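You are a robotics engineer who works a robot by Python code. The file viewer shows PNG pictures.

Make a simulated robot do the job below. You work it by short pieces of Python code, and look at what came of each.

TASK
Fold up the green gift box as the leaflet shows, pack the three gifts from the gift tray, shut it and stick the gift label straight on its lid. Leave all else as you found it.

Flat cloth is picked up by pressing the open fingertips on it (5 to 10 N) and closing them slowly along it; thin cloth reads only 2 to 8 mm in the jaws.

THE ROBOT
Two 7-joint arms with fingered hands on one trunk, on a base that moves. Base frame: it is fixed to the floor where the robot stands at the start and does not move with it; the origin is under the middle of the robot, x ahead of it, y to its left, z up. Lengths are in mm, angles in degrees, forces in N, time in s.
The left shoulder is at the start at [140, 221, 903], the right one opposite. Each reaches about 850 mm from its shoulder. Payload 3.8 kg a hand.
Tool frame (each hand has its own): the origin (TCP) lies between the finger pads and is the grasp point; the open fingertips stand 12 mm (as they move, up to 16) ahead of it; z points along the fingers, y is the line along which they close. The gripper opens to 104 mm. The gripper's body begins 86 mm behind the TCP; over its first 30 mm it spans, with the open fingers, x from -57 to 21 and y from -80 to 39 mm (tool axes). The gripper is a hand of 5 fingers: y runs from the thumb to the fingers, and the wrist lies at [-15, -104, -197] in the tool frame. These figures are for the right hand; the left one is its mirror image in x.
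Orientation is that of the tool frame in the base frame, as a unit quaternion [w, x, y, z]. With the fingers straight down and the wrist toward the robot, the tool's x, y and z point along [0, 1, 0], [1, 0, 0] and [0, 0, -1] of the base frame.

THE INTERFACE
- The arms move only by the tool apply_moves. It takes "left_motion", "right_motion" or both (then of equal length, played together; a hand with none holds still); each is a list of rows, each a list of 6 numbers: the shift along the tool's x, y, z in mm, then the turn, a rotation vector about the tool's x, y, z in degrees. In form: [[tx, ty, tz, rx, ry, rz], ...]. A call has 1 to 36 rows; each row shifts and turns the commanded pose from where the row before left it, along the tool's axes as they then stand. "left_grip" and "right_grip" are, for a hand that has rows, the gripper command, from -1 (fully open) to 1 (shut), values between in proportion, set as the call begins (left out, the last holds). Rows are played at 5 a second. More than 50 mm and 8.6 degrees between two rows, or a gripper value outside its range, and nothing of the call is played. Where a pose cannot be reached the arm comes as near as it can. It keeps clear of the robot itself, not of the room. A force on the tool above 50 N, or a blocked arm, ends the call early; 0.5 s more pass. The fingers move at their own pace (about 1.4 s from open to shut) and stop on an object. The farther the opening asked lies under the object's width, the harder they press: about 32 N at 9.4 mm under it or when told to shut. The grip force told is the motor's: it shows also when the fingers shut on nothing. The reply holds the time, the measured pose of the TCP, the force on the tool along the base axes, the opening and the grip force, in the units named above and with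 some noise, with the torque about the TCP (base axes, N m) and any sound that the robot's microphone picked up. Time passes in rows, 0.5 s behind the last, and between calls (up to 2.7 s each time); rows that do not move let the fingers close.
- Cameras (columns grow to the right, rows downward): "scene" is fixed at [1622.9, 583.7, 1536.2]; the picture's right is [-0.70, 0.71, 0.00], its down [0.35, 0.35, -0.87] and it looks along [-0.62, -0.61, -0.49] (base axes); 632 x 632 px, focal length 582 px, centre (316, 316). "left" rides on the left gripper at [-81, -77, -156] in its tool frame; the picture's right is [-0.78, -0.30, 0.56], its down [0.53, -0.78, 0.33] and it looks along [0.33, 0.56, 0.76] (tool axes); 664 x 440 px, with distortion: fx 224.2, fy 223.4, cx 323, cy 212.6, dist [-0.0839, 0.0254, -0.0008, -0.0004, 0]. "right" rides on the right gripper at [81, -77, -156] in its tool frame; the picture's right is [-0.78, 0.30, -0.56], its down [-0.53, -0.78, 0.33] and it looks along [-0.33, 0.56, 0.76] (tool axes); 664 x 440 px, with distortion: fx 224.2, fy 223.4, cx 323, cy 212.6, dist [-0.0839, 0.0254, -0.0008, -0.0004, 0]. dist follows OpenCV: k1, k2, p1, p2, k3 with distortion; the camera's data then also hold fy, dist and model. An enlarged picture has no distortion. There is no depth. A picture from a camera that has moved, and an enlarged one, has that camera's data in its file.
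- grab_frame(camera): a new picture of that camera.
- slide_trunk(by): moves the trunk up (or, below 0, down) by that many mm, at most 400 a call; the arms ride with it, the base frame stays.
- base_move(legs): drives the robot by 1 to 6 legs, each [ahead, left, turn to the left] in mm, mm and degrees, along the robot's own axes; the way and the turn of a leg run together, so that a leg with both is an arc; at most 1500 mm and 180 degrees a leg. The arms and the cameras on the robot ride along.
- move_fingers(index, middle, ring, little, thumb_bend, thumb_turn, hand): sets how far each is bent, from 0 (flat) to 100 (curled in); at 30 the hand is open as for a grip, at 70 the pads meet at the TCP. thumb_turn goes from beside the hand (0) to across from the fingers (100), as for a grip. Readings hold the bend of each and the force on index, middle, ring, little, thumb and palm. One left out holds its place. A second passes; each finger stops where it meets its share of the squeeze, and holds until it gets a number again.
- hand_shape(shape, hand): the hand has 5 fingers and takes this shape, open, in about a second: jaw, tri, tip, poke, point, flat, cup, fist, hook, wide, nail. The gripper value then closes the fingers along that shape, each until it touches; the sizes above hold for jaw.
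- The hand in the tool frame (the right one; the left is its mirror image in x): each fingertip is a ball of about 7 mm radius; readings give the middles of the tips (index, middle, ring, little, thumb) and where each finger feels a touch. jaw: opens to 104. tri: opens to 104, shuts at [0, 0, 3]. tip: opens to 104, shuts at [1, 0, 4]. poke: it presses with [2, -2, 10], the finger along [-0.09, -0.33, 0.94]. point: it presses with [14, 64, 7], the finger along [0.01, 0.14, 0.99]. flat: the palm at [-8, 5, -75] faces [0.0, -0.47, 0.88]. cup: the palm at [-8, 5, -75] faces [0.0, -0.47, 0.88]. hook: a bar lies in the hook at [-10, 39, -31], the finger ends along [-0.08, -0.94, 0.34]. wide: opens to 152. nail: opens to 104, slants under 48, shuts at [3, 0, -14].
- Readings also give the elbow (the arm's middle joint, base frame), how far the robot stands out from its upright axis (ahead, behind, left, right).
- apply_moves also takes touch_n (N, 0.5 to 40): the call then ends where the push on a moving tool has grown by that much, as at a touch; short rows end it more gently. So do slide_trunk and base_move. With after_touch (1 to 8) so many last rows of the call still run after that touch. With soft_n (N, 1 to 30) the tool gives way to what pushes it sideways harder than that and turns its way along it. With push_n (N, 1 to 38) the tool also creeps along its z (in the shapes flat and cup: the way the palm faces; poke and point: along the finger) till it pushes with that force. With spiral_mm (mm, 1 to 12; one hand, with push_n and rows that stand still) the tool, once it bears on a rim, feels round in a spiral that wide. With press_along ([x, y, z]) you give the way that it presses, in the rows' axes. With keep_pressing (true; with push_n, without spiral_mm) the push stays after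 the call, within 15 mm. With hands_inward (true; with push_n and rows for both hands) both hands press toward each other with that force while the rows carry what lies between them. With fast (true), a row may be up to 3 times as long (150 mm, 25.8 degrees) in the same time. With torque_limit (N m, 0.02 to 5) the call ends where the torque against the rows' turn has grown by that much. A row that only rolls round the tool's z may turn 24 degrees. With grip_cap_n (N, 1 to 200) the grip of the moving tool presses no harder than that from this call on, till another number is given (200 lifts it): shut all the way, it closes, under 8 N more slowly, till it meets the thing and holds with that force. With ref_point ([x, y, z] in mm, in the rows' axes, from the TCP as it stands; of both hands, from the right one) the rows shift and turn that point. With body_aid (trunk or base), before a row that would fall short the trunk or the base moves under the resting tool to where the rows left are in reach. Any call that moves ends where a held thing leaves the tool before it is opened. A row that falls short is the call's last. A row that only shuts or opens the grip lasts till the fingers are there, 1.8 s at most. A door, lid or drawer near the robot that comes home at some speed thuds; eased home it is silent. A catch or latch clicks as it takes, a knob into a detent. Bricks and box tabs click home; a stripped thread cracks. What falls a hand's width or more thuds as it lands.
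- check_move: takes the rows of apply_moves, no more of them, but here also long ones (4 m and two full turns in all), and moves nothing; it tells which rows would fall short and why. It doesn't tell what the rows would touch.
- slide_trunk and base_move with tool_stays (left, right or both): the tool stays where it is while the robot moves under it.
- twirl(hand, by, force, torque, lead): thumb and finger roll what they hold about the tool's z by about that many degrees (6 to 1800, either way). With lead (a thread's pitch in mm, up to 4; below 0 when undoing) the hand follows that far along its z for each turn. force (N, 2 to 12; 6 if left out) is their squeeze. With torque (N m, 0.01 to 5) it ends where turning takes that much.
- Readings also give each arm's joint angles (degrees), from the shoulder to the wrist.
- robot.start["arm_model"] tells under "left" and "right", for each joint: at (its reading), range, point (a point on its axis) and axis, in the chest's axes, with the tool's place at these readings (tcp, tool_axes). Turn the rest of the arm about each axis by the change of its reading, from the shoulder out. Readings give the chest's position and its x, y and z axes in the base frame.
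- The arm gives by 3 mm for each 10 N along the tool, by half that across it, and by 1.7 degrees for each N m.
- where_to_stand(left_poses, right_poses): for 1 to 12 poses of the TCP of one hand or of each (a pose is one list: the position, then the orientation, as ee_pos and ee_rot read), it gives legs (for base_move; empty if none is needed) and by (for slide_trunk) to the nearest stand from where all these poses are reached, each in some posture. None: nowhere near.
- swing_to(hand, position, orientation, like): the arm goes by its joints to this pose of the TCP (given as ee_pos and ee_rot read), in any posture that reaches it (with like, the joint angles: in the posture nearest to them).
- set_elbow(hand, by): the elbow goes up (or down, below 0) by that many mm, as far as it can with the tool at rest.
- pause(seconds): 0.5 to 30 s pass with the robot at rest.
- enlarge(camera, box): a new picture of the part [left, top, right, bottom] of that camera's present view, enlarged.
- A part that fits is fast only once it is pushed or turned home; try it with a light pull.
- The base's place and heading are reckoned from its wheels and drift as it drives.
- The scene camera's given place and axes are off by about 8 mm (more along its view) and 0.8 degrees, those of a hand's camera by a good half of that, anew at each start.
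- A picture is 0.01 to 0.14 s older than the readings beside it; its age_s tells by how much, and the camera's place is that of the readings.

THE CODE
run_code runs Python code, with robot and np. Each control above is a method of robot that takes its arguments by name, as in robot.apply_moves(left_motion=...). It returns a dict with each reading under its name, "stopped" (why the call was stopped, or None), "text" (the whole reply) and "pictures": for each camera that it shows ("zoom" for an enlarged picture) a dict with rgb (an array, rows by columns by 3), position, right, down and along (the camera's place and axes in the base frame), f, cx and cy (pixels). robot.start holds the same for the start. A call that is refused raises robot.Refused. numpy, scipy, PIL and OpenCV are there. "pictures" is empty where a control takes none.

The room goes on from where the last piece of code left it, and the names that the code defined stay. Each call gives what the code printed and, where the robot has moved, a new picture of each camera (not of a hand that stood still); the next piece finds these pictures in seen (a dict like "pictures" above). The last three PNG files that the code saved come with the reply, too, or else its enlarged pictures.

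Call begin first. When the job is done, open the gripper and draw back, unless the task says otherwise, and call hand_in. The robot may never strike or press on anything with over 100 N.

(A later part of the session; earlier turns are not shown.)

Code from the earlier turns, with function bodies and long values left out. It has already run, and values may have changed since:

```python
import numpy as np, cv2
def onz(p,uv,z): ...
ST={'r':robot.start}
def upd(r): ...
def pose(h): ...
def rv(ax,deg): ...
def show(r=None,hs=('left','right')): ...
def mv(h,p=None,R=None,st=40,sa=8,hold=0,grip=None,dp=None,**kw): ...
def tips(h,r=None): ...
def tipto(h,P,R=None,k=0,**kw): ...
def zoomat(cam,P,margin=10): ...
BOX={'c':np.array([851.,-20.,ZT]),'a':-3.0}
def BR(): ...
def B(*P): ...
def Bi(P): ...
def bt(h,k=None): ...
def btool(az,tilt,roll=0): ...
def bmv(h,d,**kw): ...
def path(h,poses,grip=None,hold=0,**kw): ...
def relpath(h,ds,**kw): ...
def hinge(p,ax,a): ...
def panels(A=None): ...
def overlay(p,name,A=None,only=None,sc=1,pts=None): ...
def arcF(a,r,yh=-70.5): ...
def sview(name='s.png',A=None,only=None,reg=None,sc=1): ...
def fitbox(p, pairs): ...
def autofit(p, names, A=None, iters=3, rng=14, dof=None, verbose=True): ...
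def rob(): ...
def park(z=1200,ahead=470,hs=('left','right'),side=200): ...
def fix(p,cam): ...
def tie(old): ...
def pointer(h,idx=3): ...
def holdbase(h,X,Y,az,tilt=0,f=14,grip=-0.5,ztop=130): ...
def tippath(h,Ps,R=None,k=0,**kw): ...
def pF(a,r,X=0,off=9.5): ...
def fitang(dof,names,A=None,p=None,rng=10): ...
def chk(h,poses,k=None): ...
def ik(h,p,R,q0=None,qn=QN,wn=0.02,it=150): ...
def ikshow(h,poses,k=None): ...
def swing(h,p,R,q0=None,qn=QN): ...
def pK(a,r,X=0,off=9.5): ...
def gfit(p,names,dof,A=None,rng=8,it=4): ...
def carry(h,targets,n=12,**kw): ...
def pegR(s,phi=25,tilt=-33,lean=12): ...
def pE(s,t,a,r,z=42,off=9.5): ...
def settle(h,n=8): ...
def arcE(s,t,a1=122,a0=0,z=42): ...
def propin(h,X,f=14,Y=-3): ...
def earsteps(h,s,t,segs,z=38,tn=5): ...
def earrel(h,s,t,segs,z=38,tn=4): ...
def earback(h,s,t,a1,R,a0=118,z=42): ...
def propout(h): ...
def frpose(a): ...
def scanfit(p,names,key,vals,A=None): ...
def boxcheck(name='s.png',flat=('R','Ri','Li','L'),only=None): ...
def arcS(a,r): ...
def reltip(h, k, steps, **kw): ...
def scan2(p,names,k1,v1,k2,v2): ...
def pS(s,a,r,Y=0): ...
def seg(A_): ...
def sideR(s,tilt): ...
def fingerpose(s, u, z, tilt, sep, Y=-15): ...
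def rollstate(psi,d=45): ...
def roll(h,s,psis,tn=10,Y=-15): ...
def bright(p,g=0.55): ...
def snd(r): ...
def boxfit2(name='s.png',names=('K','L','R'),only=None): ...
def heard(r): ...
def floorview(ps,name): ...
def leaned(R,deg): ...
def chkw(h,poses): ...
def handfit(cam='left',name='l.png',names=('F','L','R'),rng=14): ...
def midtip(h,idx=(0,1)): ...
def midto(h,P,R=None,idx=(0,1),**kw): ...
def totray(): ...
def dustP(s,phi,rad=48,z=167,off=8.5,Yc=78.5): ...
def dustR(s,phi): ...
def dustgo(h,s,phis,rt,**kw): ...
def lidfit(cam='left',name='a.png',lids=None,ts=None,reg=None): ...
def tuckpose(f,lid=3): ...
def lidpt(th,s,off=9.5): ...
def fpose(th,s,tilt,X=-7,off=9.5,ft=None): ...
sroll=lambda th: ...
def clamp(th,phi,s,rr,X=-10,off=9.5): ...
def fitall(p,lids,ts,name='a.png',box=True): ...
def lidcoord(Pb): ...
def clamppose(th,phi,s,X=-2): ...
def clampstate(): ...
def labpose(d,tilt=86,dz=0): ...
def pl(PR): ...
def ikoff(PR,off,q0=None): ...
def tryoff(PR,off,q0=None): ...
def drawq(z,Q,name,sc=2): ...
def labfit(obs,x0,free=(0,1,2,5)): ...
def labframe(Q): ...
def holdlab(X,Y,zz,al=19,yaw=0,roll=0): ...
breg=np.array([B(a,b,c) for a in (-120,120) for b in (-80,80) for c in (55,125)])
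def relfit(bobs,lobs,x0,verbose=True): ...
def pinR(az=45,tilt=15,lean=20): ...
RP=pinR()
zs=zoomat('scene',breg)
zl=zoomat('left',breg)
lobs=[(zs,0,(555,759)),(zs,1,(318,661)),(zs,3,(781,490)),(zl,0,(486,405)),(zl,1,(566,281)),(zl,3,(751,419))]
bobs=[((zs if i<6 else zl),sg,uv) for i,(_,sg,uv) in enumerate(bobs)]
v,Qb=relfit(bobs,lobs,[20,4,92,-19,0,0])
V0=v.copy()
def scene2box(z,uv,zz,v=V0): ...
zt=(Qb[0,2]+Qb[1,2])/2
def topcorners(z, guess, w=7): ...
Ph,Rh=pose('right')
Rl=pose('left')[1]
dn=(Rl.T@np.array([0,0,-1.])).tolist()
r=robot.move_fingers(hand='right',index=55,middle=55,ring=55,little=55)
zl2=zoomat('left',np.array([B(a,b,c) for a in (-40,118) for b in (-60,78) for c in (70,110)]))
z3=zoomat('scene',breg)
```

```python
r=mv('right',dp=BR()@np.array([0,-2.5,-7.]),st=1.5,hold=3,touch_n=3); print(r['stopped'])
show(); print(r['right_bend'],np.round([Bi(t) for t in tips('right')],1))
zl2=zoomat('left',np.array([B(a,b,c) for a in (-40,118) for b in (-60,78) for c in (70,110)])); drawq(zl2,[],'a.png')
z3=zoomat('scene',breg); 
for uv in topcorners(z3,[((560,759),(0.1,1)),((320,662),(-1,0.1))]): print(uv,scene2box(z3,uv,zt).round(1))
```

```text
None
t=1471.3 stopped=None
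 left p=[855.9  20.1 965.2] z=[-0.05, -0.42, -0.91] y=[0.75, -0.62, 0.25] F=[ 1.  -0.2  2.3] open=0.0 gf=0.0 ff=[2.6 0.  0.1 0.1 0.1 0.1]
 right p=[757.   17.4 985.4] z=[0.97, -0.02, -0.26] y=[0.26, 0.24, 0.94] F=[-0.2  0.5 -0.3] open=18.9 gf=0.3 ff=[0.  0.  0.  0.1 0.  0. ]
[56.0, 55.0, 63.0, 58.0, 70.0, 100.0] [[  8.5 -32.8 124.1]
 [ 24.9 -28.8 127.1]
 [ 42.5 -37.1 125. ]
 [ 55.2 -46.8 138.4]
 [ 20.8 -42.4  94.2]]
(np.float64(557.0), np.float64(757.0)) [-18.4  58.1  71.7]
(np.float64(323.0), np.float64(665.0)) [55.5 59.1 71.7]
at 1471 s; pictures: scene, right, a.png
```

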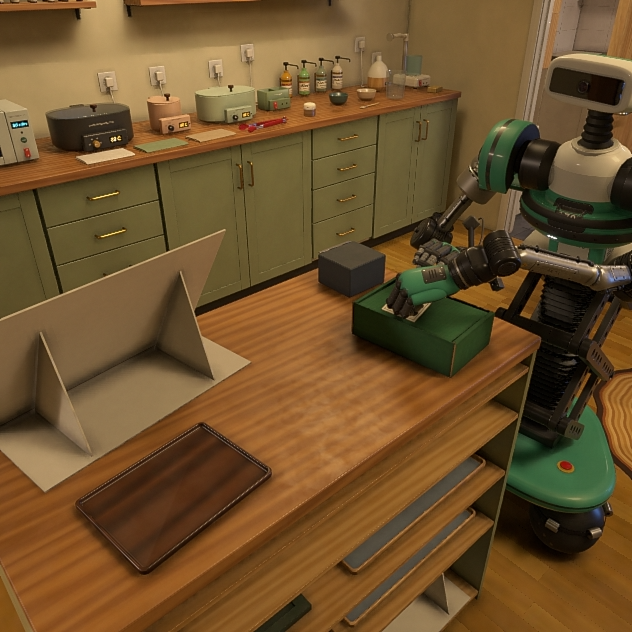

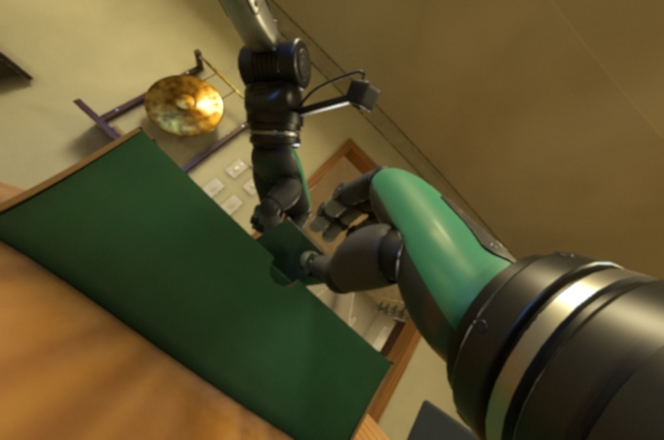

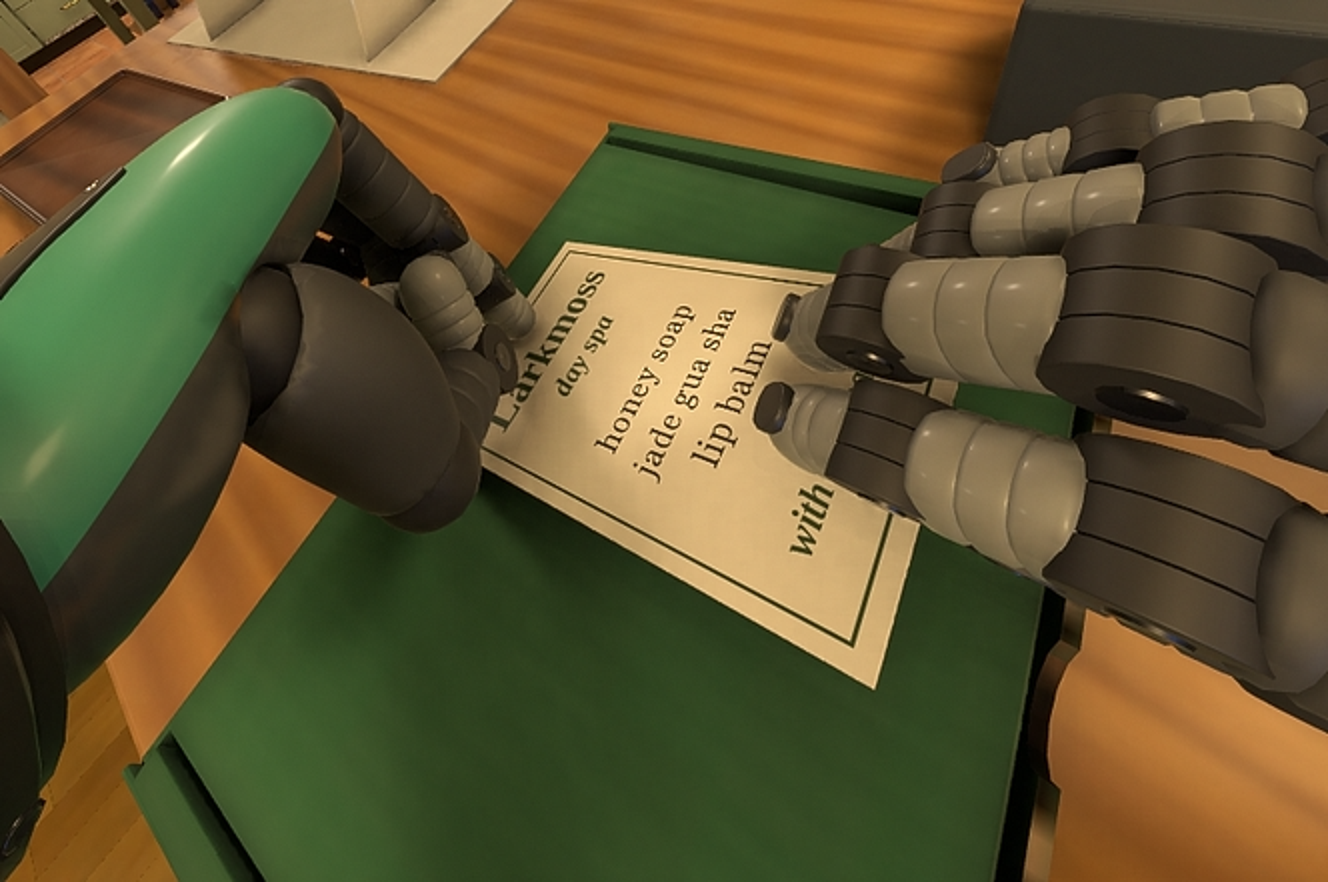

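```python
bobs2=[(z3,sg,uv) for (_,sg,uv) in bobs[:6] if sg!=(1,-1,1)]+[(zl2,(1,1,1),(611,123)),(zl2,(-1,1,1),(122,770))]
lobs2=[(z3,0,(558,759)),(z3,1,(322,665)),(zl2,1,(567,242)),(zl2,3,(875,688))]
v,Qb=relfit(bobs2,lobs2,[20,4,88,-15,0,0])
if abs(v[5])<1.6:
    r=path('right',[(pose('right')[0]+BR()@np.array([0,-d,-h]),pose('right')[1]) for d,h in [(2,.5),(4,1),(6,1.5),(8,2),(10,2.5),(12,3),(14,3.5),(16,4),(18,4.5),(20,5),(23,5),(26,5),(30,4),(35,2),(42,0)]],hold=2,touch_n=3)
    print(r['stopped']); heard(r); show()
    zl2=zoomat('left',np.array([B(a,b,c) for a in (-40,118) for b in (-78,78) for c in (70,90)])); drawq(zl2,[],'a.png')
    z3=zoomat('scene',breg); drawq(z3,[],'b.png')
```

```text
label [ 19.4   3.9  88.3 -17.5  -0.1   0.5] dims [115.7  74.5  70.8] cams [ 2.  -6.4  0.9  0.3  3.9 -0.4  0.1 -0.5]
res [ 0.2 -0.2 -0.2 -0.2 -0.4  0.1  0.3  0.8  0.3 -0.3  0.  -0.2  0.  -0.  -0.   0.  -0.2 -0.2 -0.   0.2  0.  -0. ]
[[-18.5  57.8  71.2]
 [ 56.5  58.4  71.3]
 [ 57.3 -49.9 105.4]
 [-17.7 -50.5 105.2]] top mid [19.  58.1 71.3]
None
t=1475.0 stopped=None
 left p=[855.4  20.9 965.3] z=[-0.05, -0.42, -0.91] y=[0.74, -0.62, 0.25] F=[-2.4  1.1  2.1] open=0.0 gf=0.1 ff=[2.8 0.  0.1 0.1 0.  0. ]
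 right p=[713.4  17.  984.2] z=[0.97, -0.02, -0.26] y=[0.26, 0.24, 0.94] F=[0.  0.9 0.3] open=20.3 gf=0.1 ff=[0. 0. 0. 0. 0. 0.]
at 1475 s; pictures: scene, right, a.png, b.png
```

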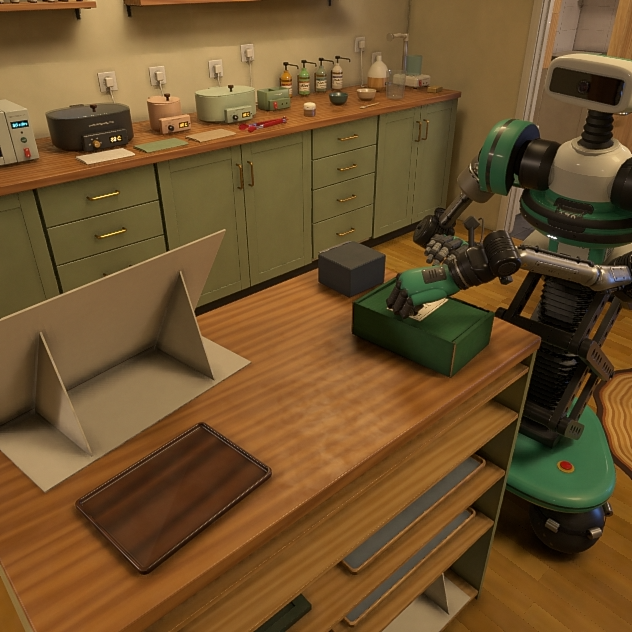

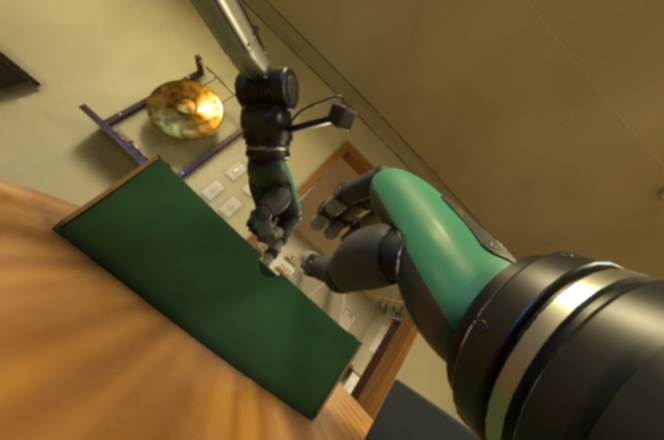

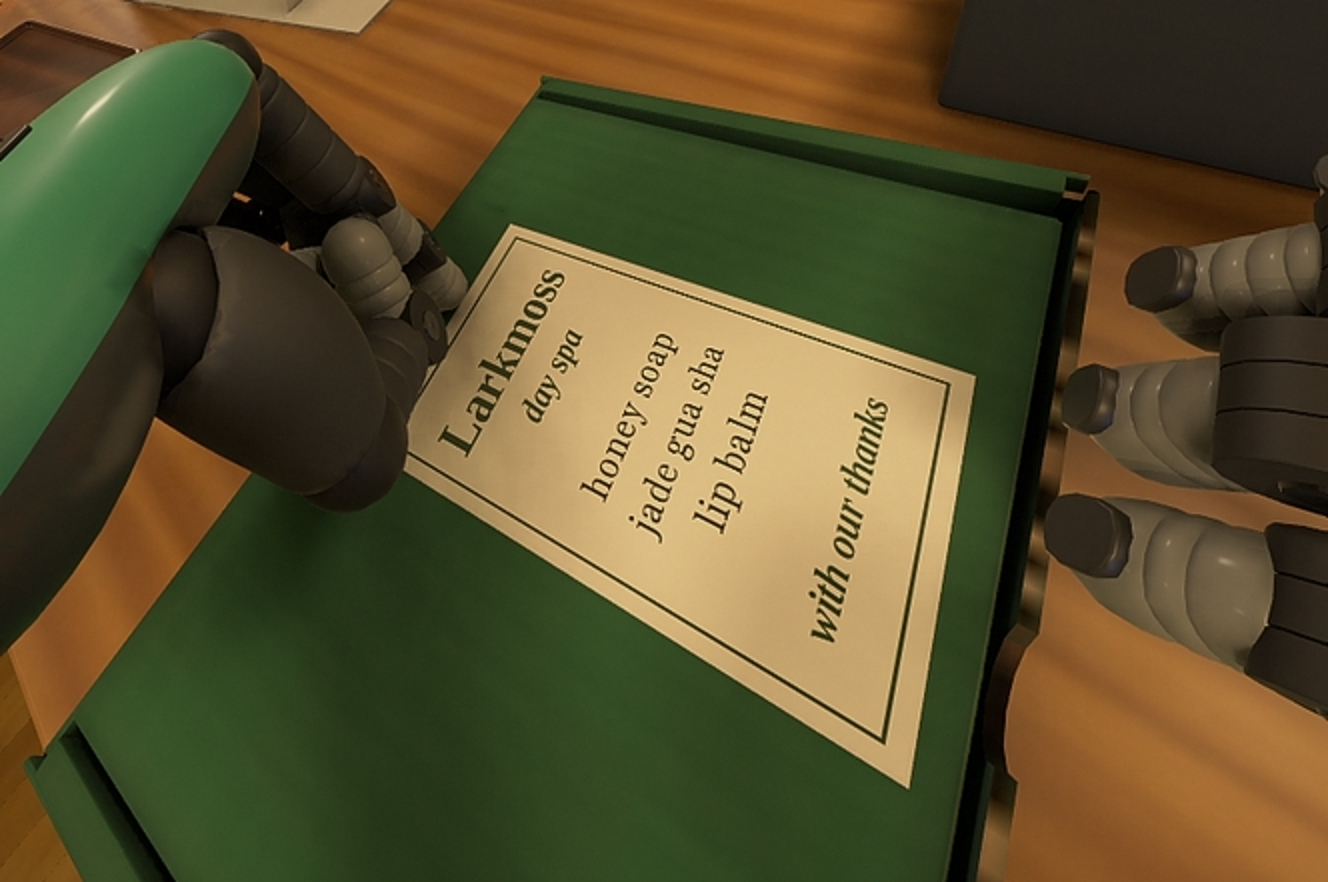

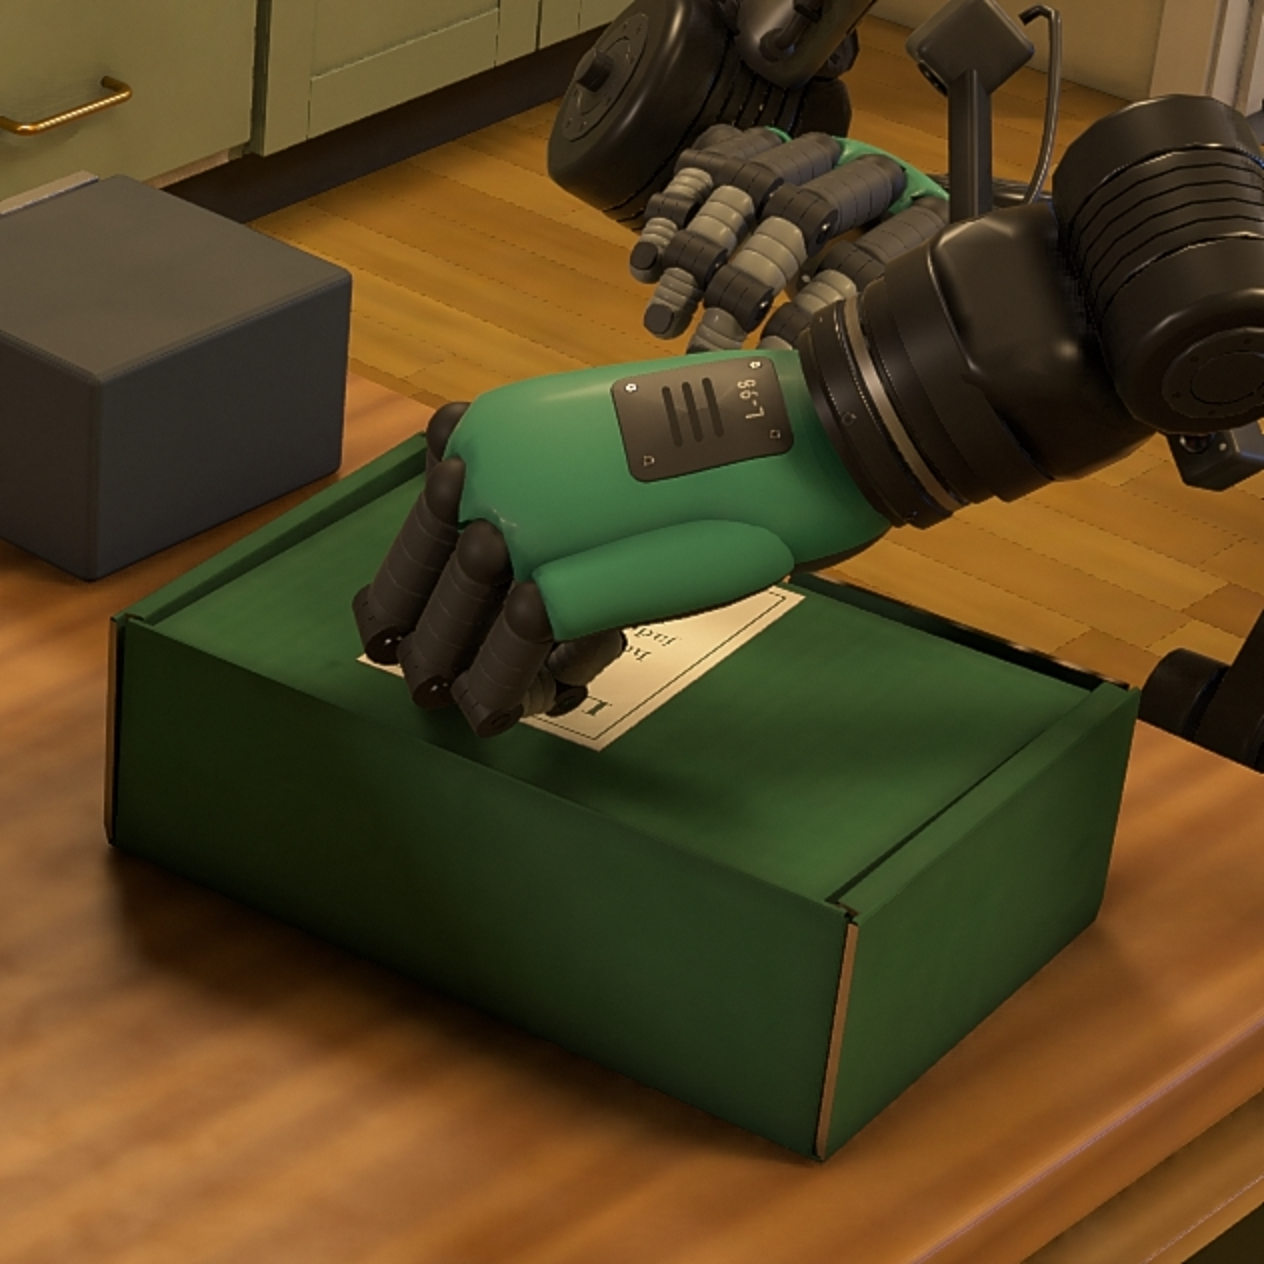

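```python
bobs2=[(z3,sg,uv) for (_,sg,uv) in bobs[:6] if sg!=(1,-1,1)]+[(zl2,(1,1,1),(544,76)),(zl2,(-1,1,1),(23,762)),(zl2,(1,-1,1),(1090,175))]
lobs2=[(z3,0,(600,750)),(z3,1,(358,659)),(z3,3,(805,596)),(zl2,1,(511,224)),(zl2,2,(975,375)),(zl2,3,(909,787))]
v,Qb=relfit(bobs2,lobs2,[20,-6,70,0,0,0])
print(Bi(tips('left')[0]))
```

```text
label [15.6 -8.2 69.6  1.8 -0.2  2.5] dims [116.2  74.7  71.1] cams [ 3.7 -9.3 -1.2  0.3  4.4 -0.1  0.8 -0.5]
res [ 0.1 -0.4 -0.2 -0.2 -0.3  0.1  0.3  0.8  0.4 -0.3 -0.1 -0.4  0.2 -0.  -0.1  0.2 -0.1 -0.  -0.1  0.1 -0.1 -0.  -0.5 -0.   0.3  0.2  0.  -0.1]
[[-24.3  46.9  71.3]
 [ 50.6  50.1  71.6]
 [ 55.5 -63.2  68. ]
 [-19.4 -66.5  67.7]] top mid [13.2 48.5 71.4]
[20.4 54.1 80.5]
at 1475 s; pictures: none, as the robot has not moved
```

```python
r=mv('left',dp=np.array([0,0,14.]),st=3,hold=1)
r=mv('right',dp=BR()@np.array([10,-15,70.]),st=12)
r=mv('right',B(130,-70,210),btool(115,30),st=20,hold=1)
r=robot.hand_shape(shape='poke',hand='right');upd(r)
RP=pinR(45,22,12)
def labshot(name_l='a.png',name_s='b.png'):
    zl=zoomat('left',np.array([B(a,b,c) for a in (-118,118) for b in (-78,78) for c in (70,75)])); drawq(zl,[],name_l)
    zs=zoomat('scene',breg); drawq(zs,[],name_s)
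    return zl,zs
r=tipto('left',B(20,-7,92),RP,k=0,st=8,hold=2)
r=tipto('left',B(20,-7,82),RP,k=0,st=2,hold=2,touch_n=2); print(r['stopped'],r['left_finger forces'],Bi(tips('left')[0]))
zl2,z3=labshot()
```

```text
None [0.0, 0.0, 0.1, 0.0, 0.1, 0.0] [21.1 -7.7 82.8]
at 1486 s; pictures: scene, right, left, a.png, b.png
```

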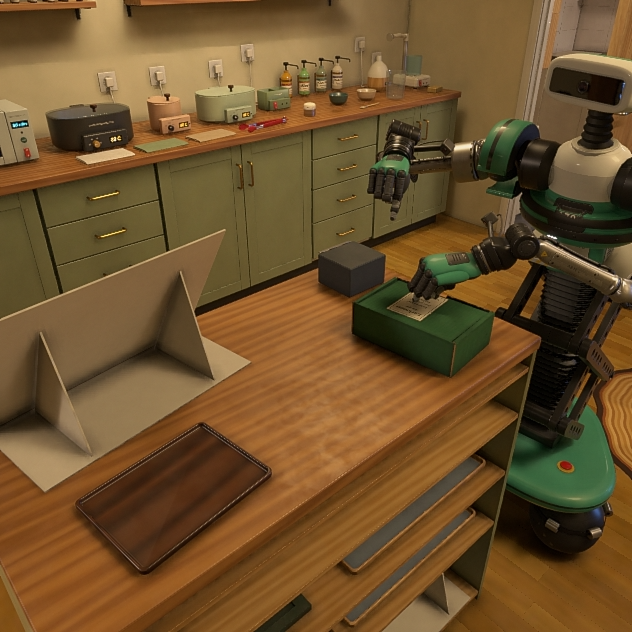

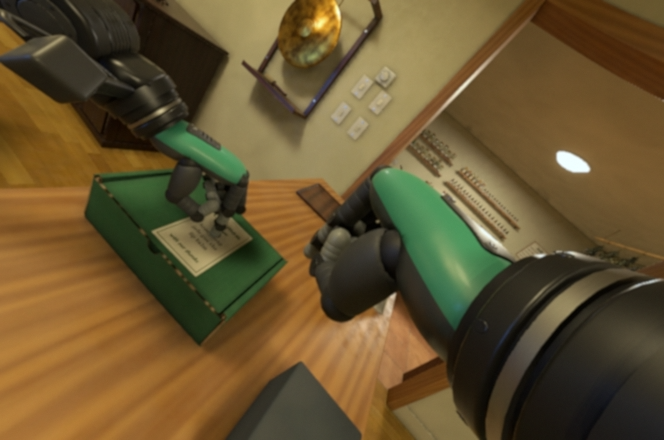

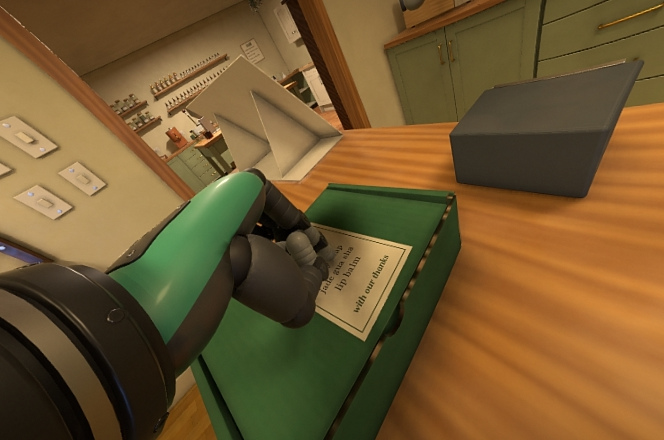

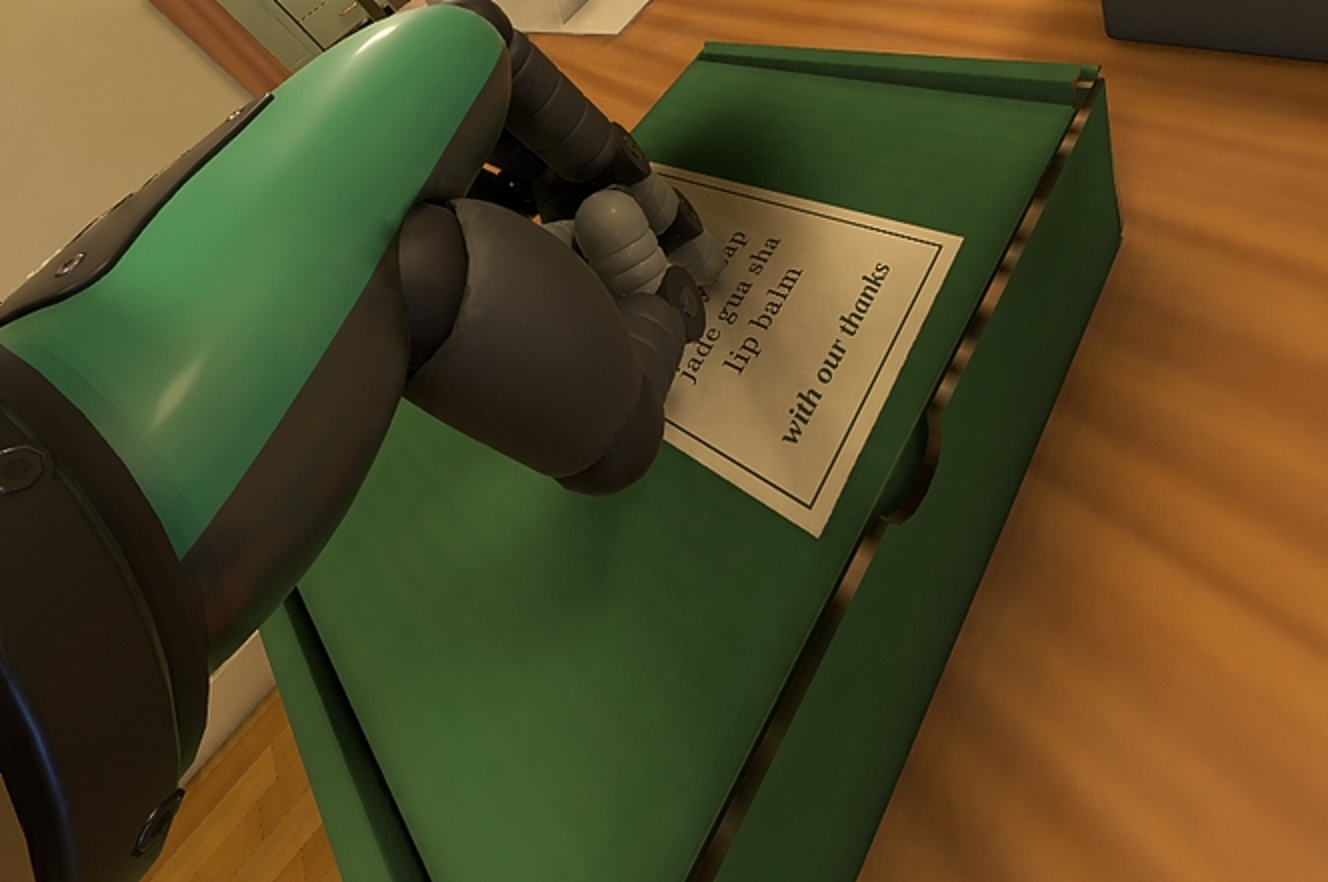

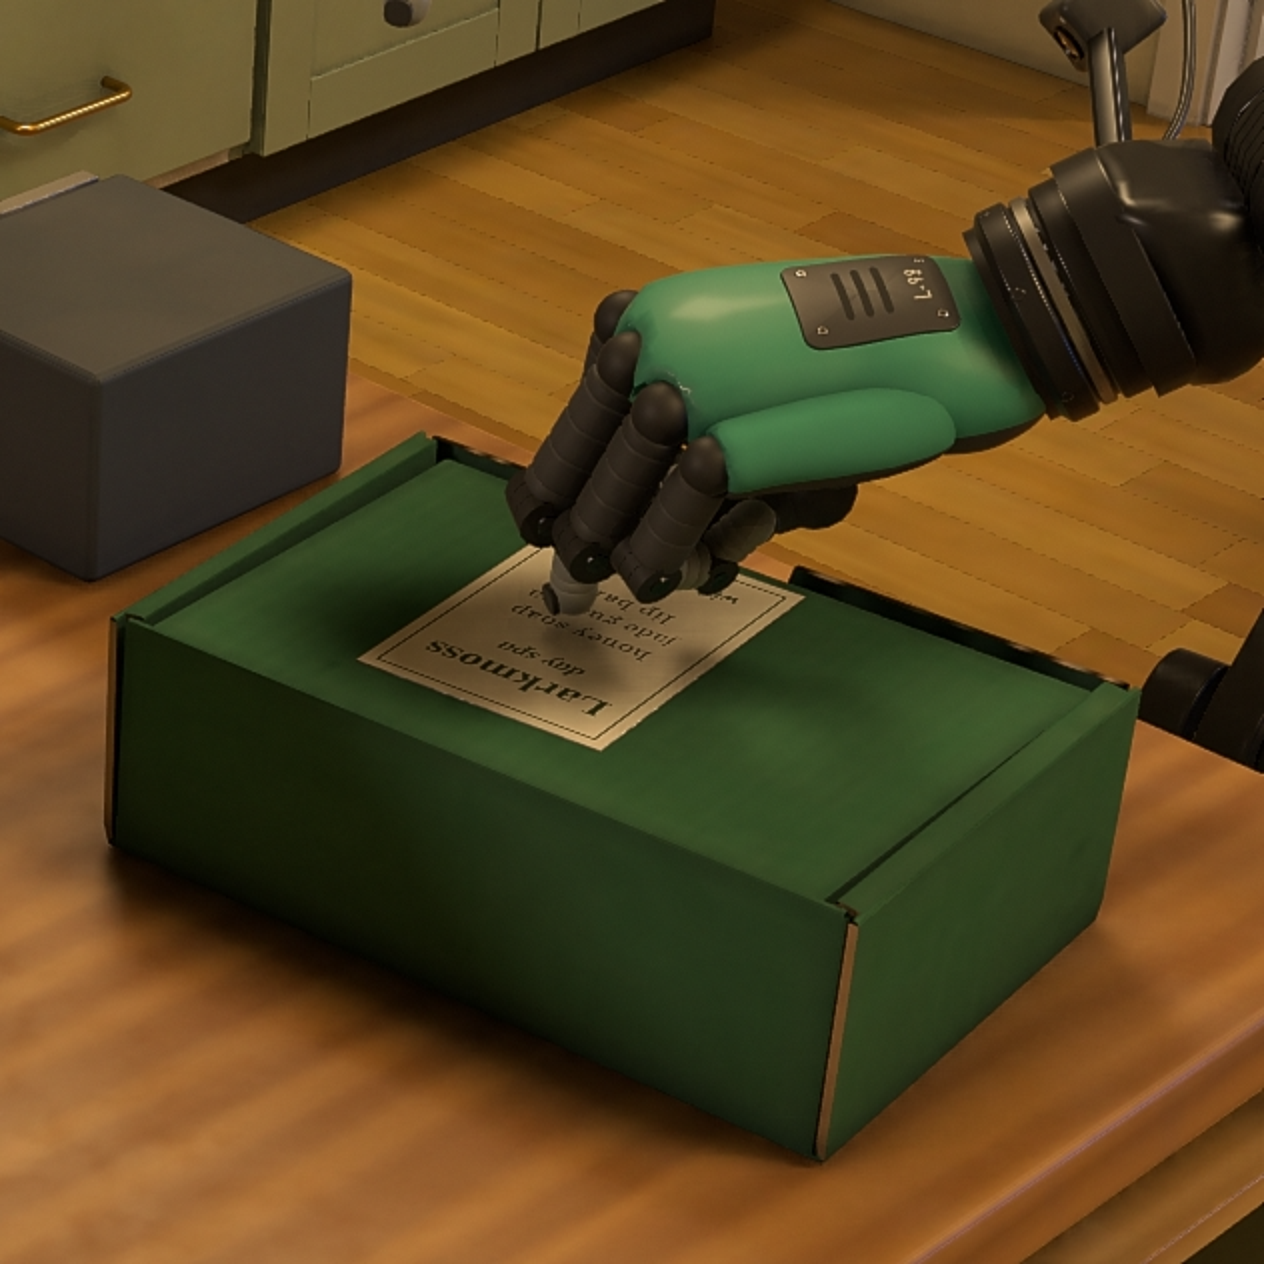

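```python
r=robot.pause(seconds=0.5); upd(r)
print(r['text'][:2500])
zl,zs=labshot()
```

```text
time: 1486.4
left_ee_pos: [792.5, 20.2, 966.9]
left_ee_rot: [0.215, 0.893, 0.395, -0.02]
left_ft_force: [0.6, 0.3, 0.0]
left_mean force: [-0.05, -0.07, -0.02]
left_wrist_torque: [-0.02, 0.02, 0.01]
left_opening: 0.0
left_finger_force: 0.1
left_shape: poke
left_bend: [71.0, 93.0, 95.0, 96.0, 100.0, 100.0]
left_finger forces: [0.1, 0.0, 0.0, 0.1, 0.1, 0.0]
left_fingertips: [[-2.1, 1.0, 2.6], [8.4, -3.8, -46.4], [25.5, -6.7, -54.5], [37.3, -7.1, -61.0], [-6.3, -2.6, -41.3]]
left_joint angles: [70.2, 16.3, -50.1, 87.3, 54.1, -55.1, 15.8]
left_elbow: [501.0, 403.3, 979.4]
right_ee_pos: [732.6, -94.2, 1092.6]
right_ee_rot: [0.136, 0.515, 0.818, 0.217]
right_ft_force: [0.2, 0.3, 0.1]
right_mean force: [0.45, 0.14, 0.15]
right_wrist_torque: [-0.01, 0.01, 0.0]
right_opening: 0.0
right_finger_force: 0.0
right_shape: poke
right_bend: [71.0, 93.0, 95.0, 96.0, 100.0, 100.0]
right_finger forces: [0.0, 0.0, 0.1, 0.0, 0.0, 0.0]
right_fingertips: [[2.5, -1.1, 3.0], [-8.7, -4.0, -47.1], [-24.7, -6.8, -54.9], [-36.6, -8.0, -62.1], [6.3, -2.4, -41.2]]
right_joint angles: [59.2, 68.0, -24.2, 121.0, 70.3, -56.0, 19.3]
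right_elbow: [341.4, -366.0, 1050.3]
trunk travel left (down, up): [-191.0, 265.0]
robot x, y, heading: [178.0, 121.4, -0.7]
stands out: [664.0, 342.0, 357.0, 565.0]
chest position: [202.6, 123.4, 1117.1]
chest axes: [[0.9829, -0.0108, -0.1838], [0.0111, 0.9999, 0.0001], [0.1838, -0.0021, 0.983]]
stops so far: 2
at 1486 s; pictures: scene, a.png, b.png
```

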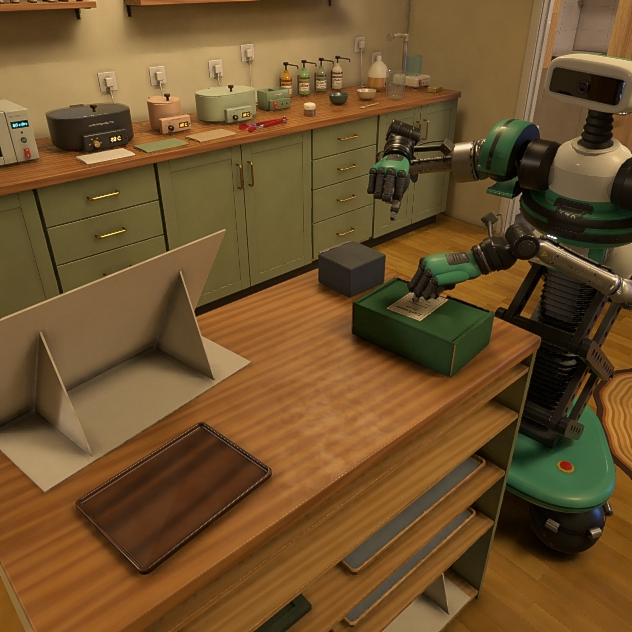

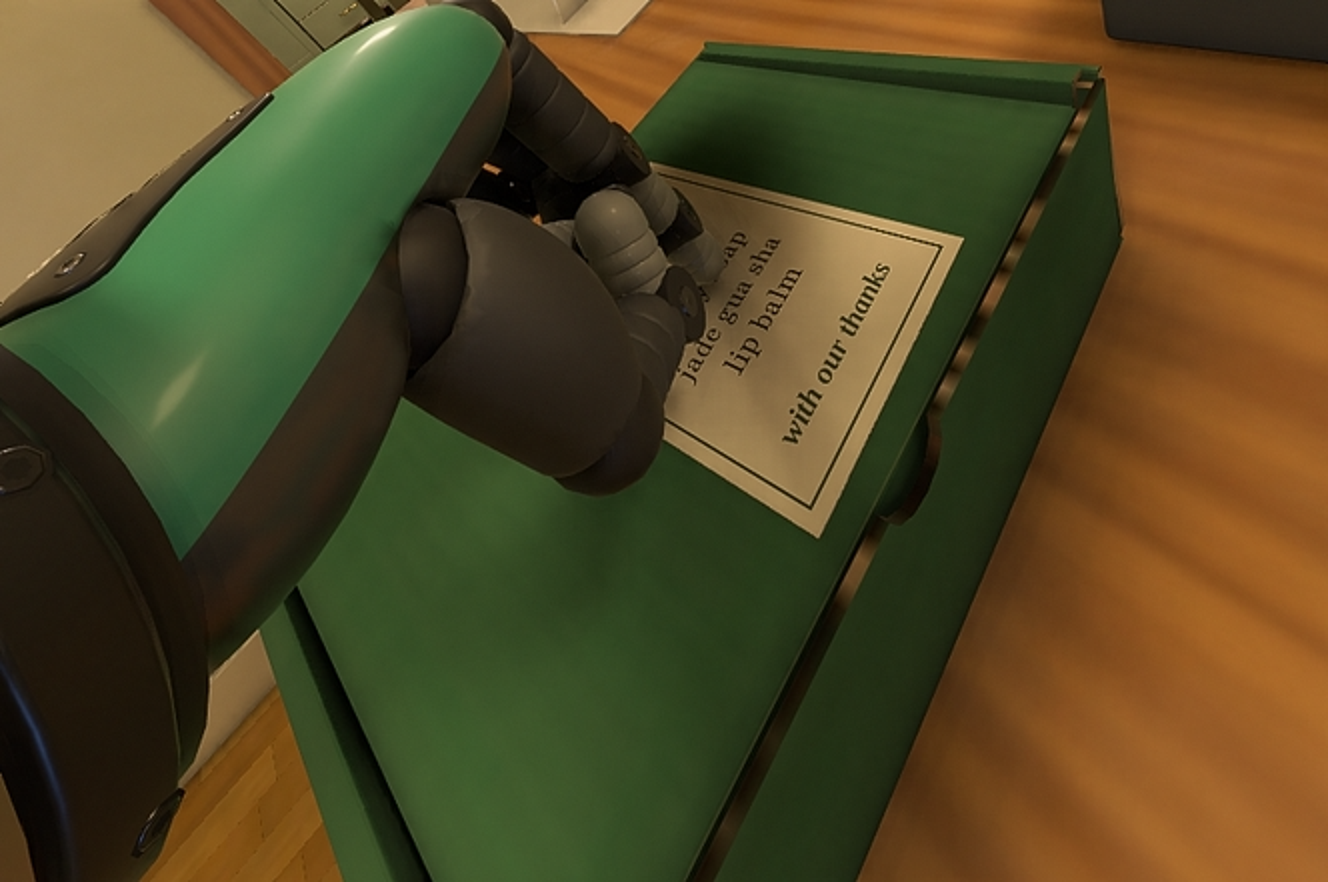

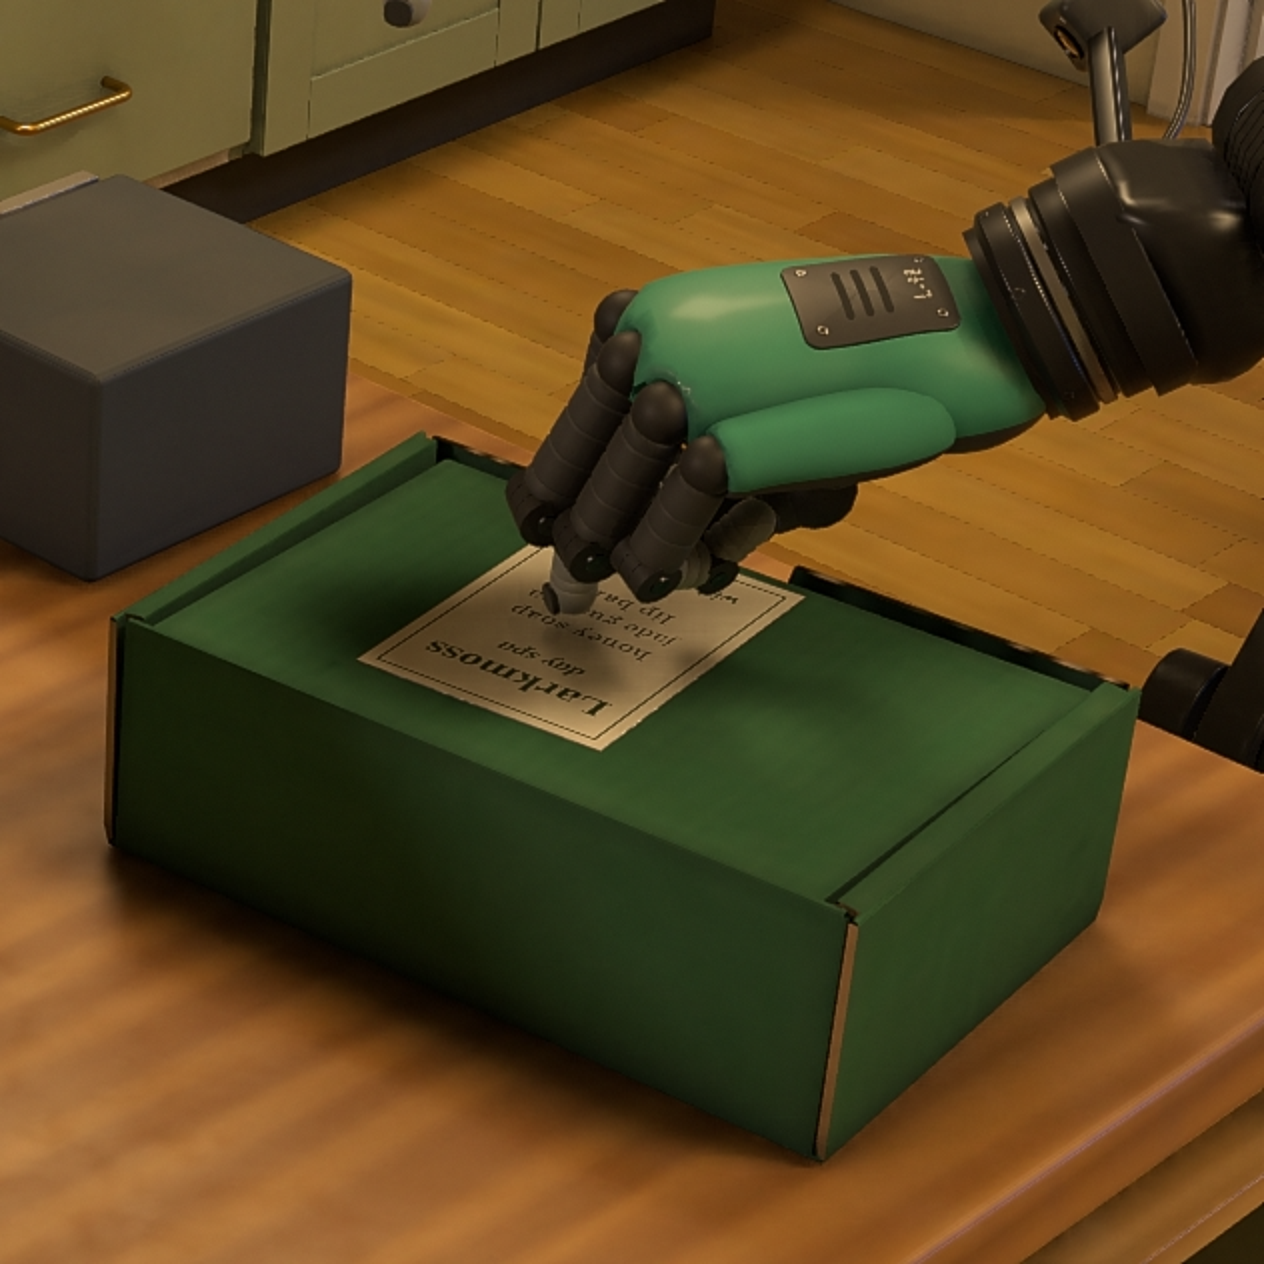

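```python
def nudge(h,dB,hold=3,rot=0,**kw):
    p,R=pose(h); d=R.T@(BR()@np.array(dB,float))
    r=upd(robot.apply_moves(**{h+'_motion':[list(d)+[0,0,0]]+[[0]*6]*hold},**kw))
    F=BR().T@np.array(r.get(h+'_mean force',r[h+'_ft_force']))
    print('tip',Bi(tips(h)[0]).round(2),'F',F.round(2),'ff',r[h+'_finger forces'][0],r['stopped'])
    return r,F
r,F=nudge('left',[-3,0,-2.0])
for i in range(14):
    r,F=nudge('left',[0,0,-0.4])
    if F[2]>0.45 or r['left_finger forces'][0]>0.5: break
```

```text
tip [18.  -6.8 80.5] F [ 0.  -0.2 -0.3] ff 0.1 None
tip [18.2 -7.7 80.9] F [-0.2 -0.2  0.3] ff 0.0 None
tip [18.2 -7.4 80.4] F [0.1 0.1 0.2] ff 0.0 None
tip [17.8 -6.3 79.2] F [ 0.  -0.1  0.4] ff 0.2 None
tip [18.1 -7.5 78.5] F [-0.4  0.3  0.2] ff 0.2 None
tip [17.9 -7.4 77.9] F [-0.  -0.1  0.3] ff 0.7 None
at 1492 s; pictures: scene, left
```

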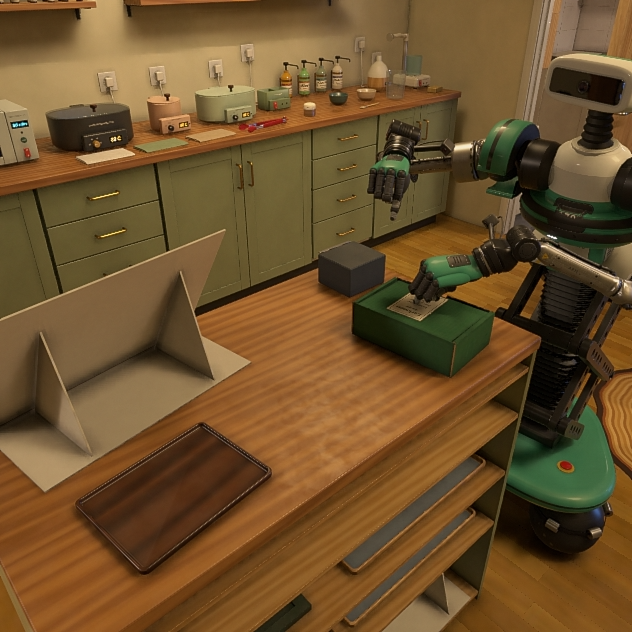

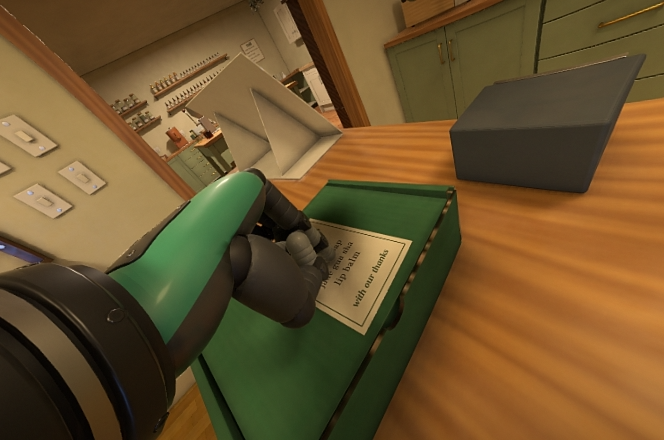

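```python
for i in range(3):
    r,F=nudge('left',[0.75,1.5,0.04],hold=2)
zl,zs=labshot()
print(topcorners(zs,[((600,750),(0,1)),((358,659),(-1,0)),((805,596),(1,0))],w=12))
```

```text
tip [19.  -7.8 77.3] F [-0.1 -0.3  1.3] ff 1.0 None
tip [17.5 -5.5 76.8] F [-0.1 -0.   0.8] ff 1.4 None
tip [19.9 -2.7 77.9] F [ 0.1 -0.6  1. ] ff 0.8 None
[(np.float64(601.0), np.float64(751.0)), (np.float64(359.0), np.float64(659.0)), (np.float64(827.0), np.float64(573.0))]
at 1494 s; pictures: scene, left, a.png, b.png
```

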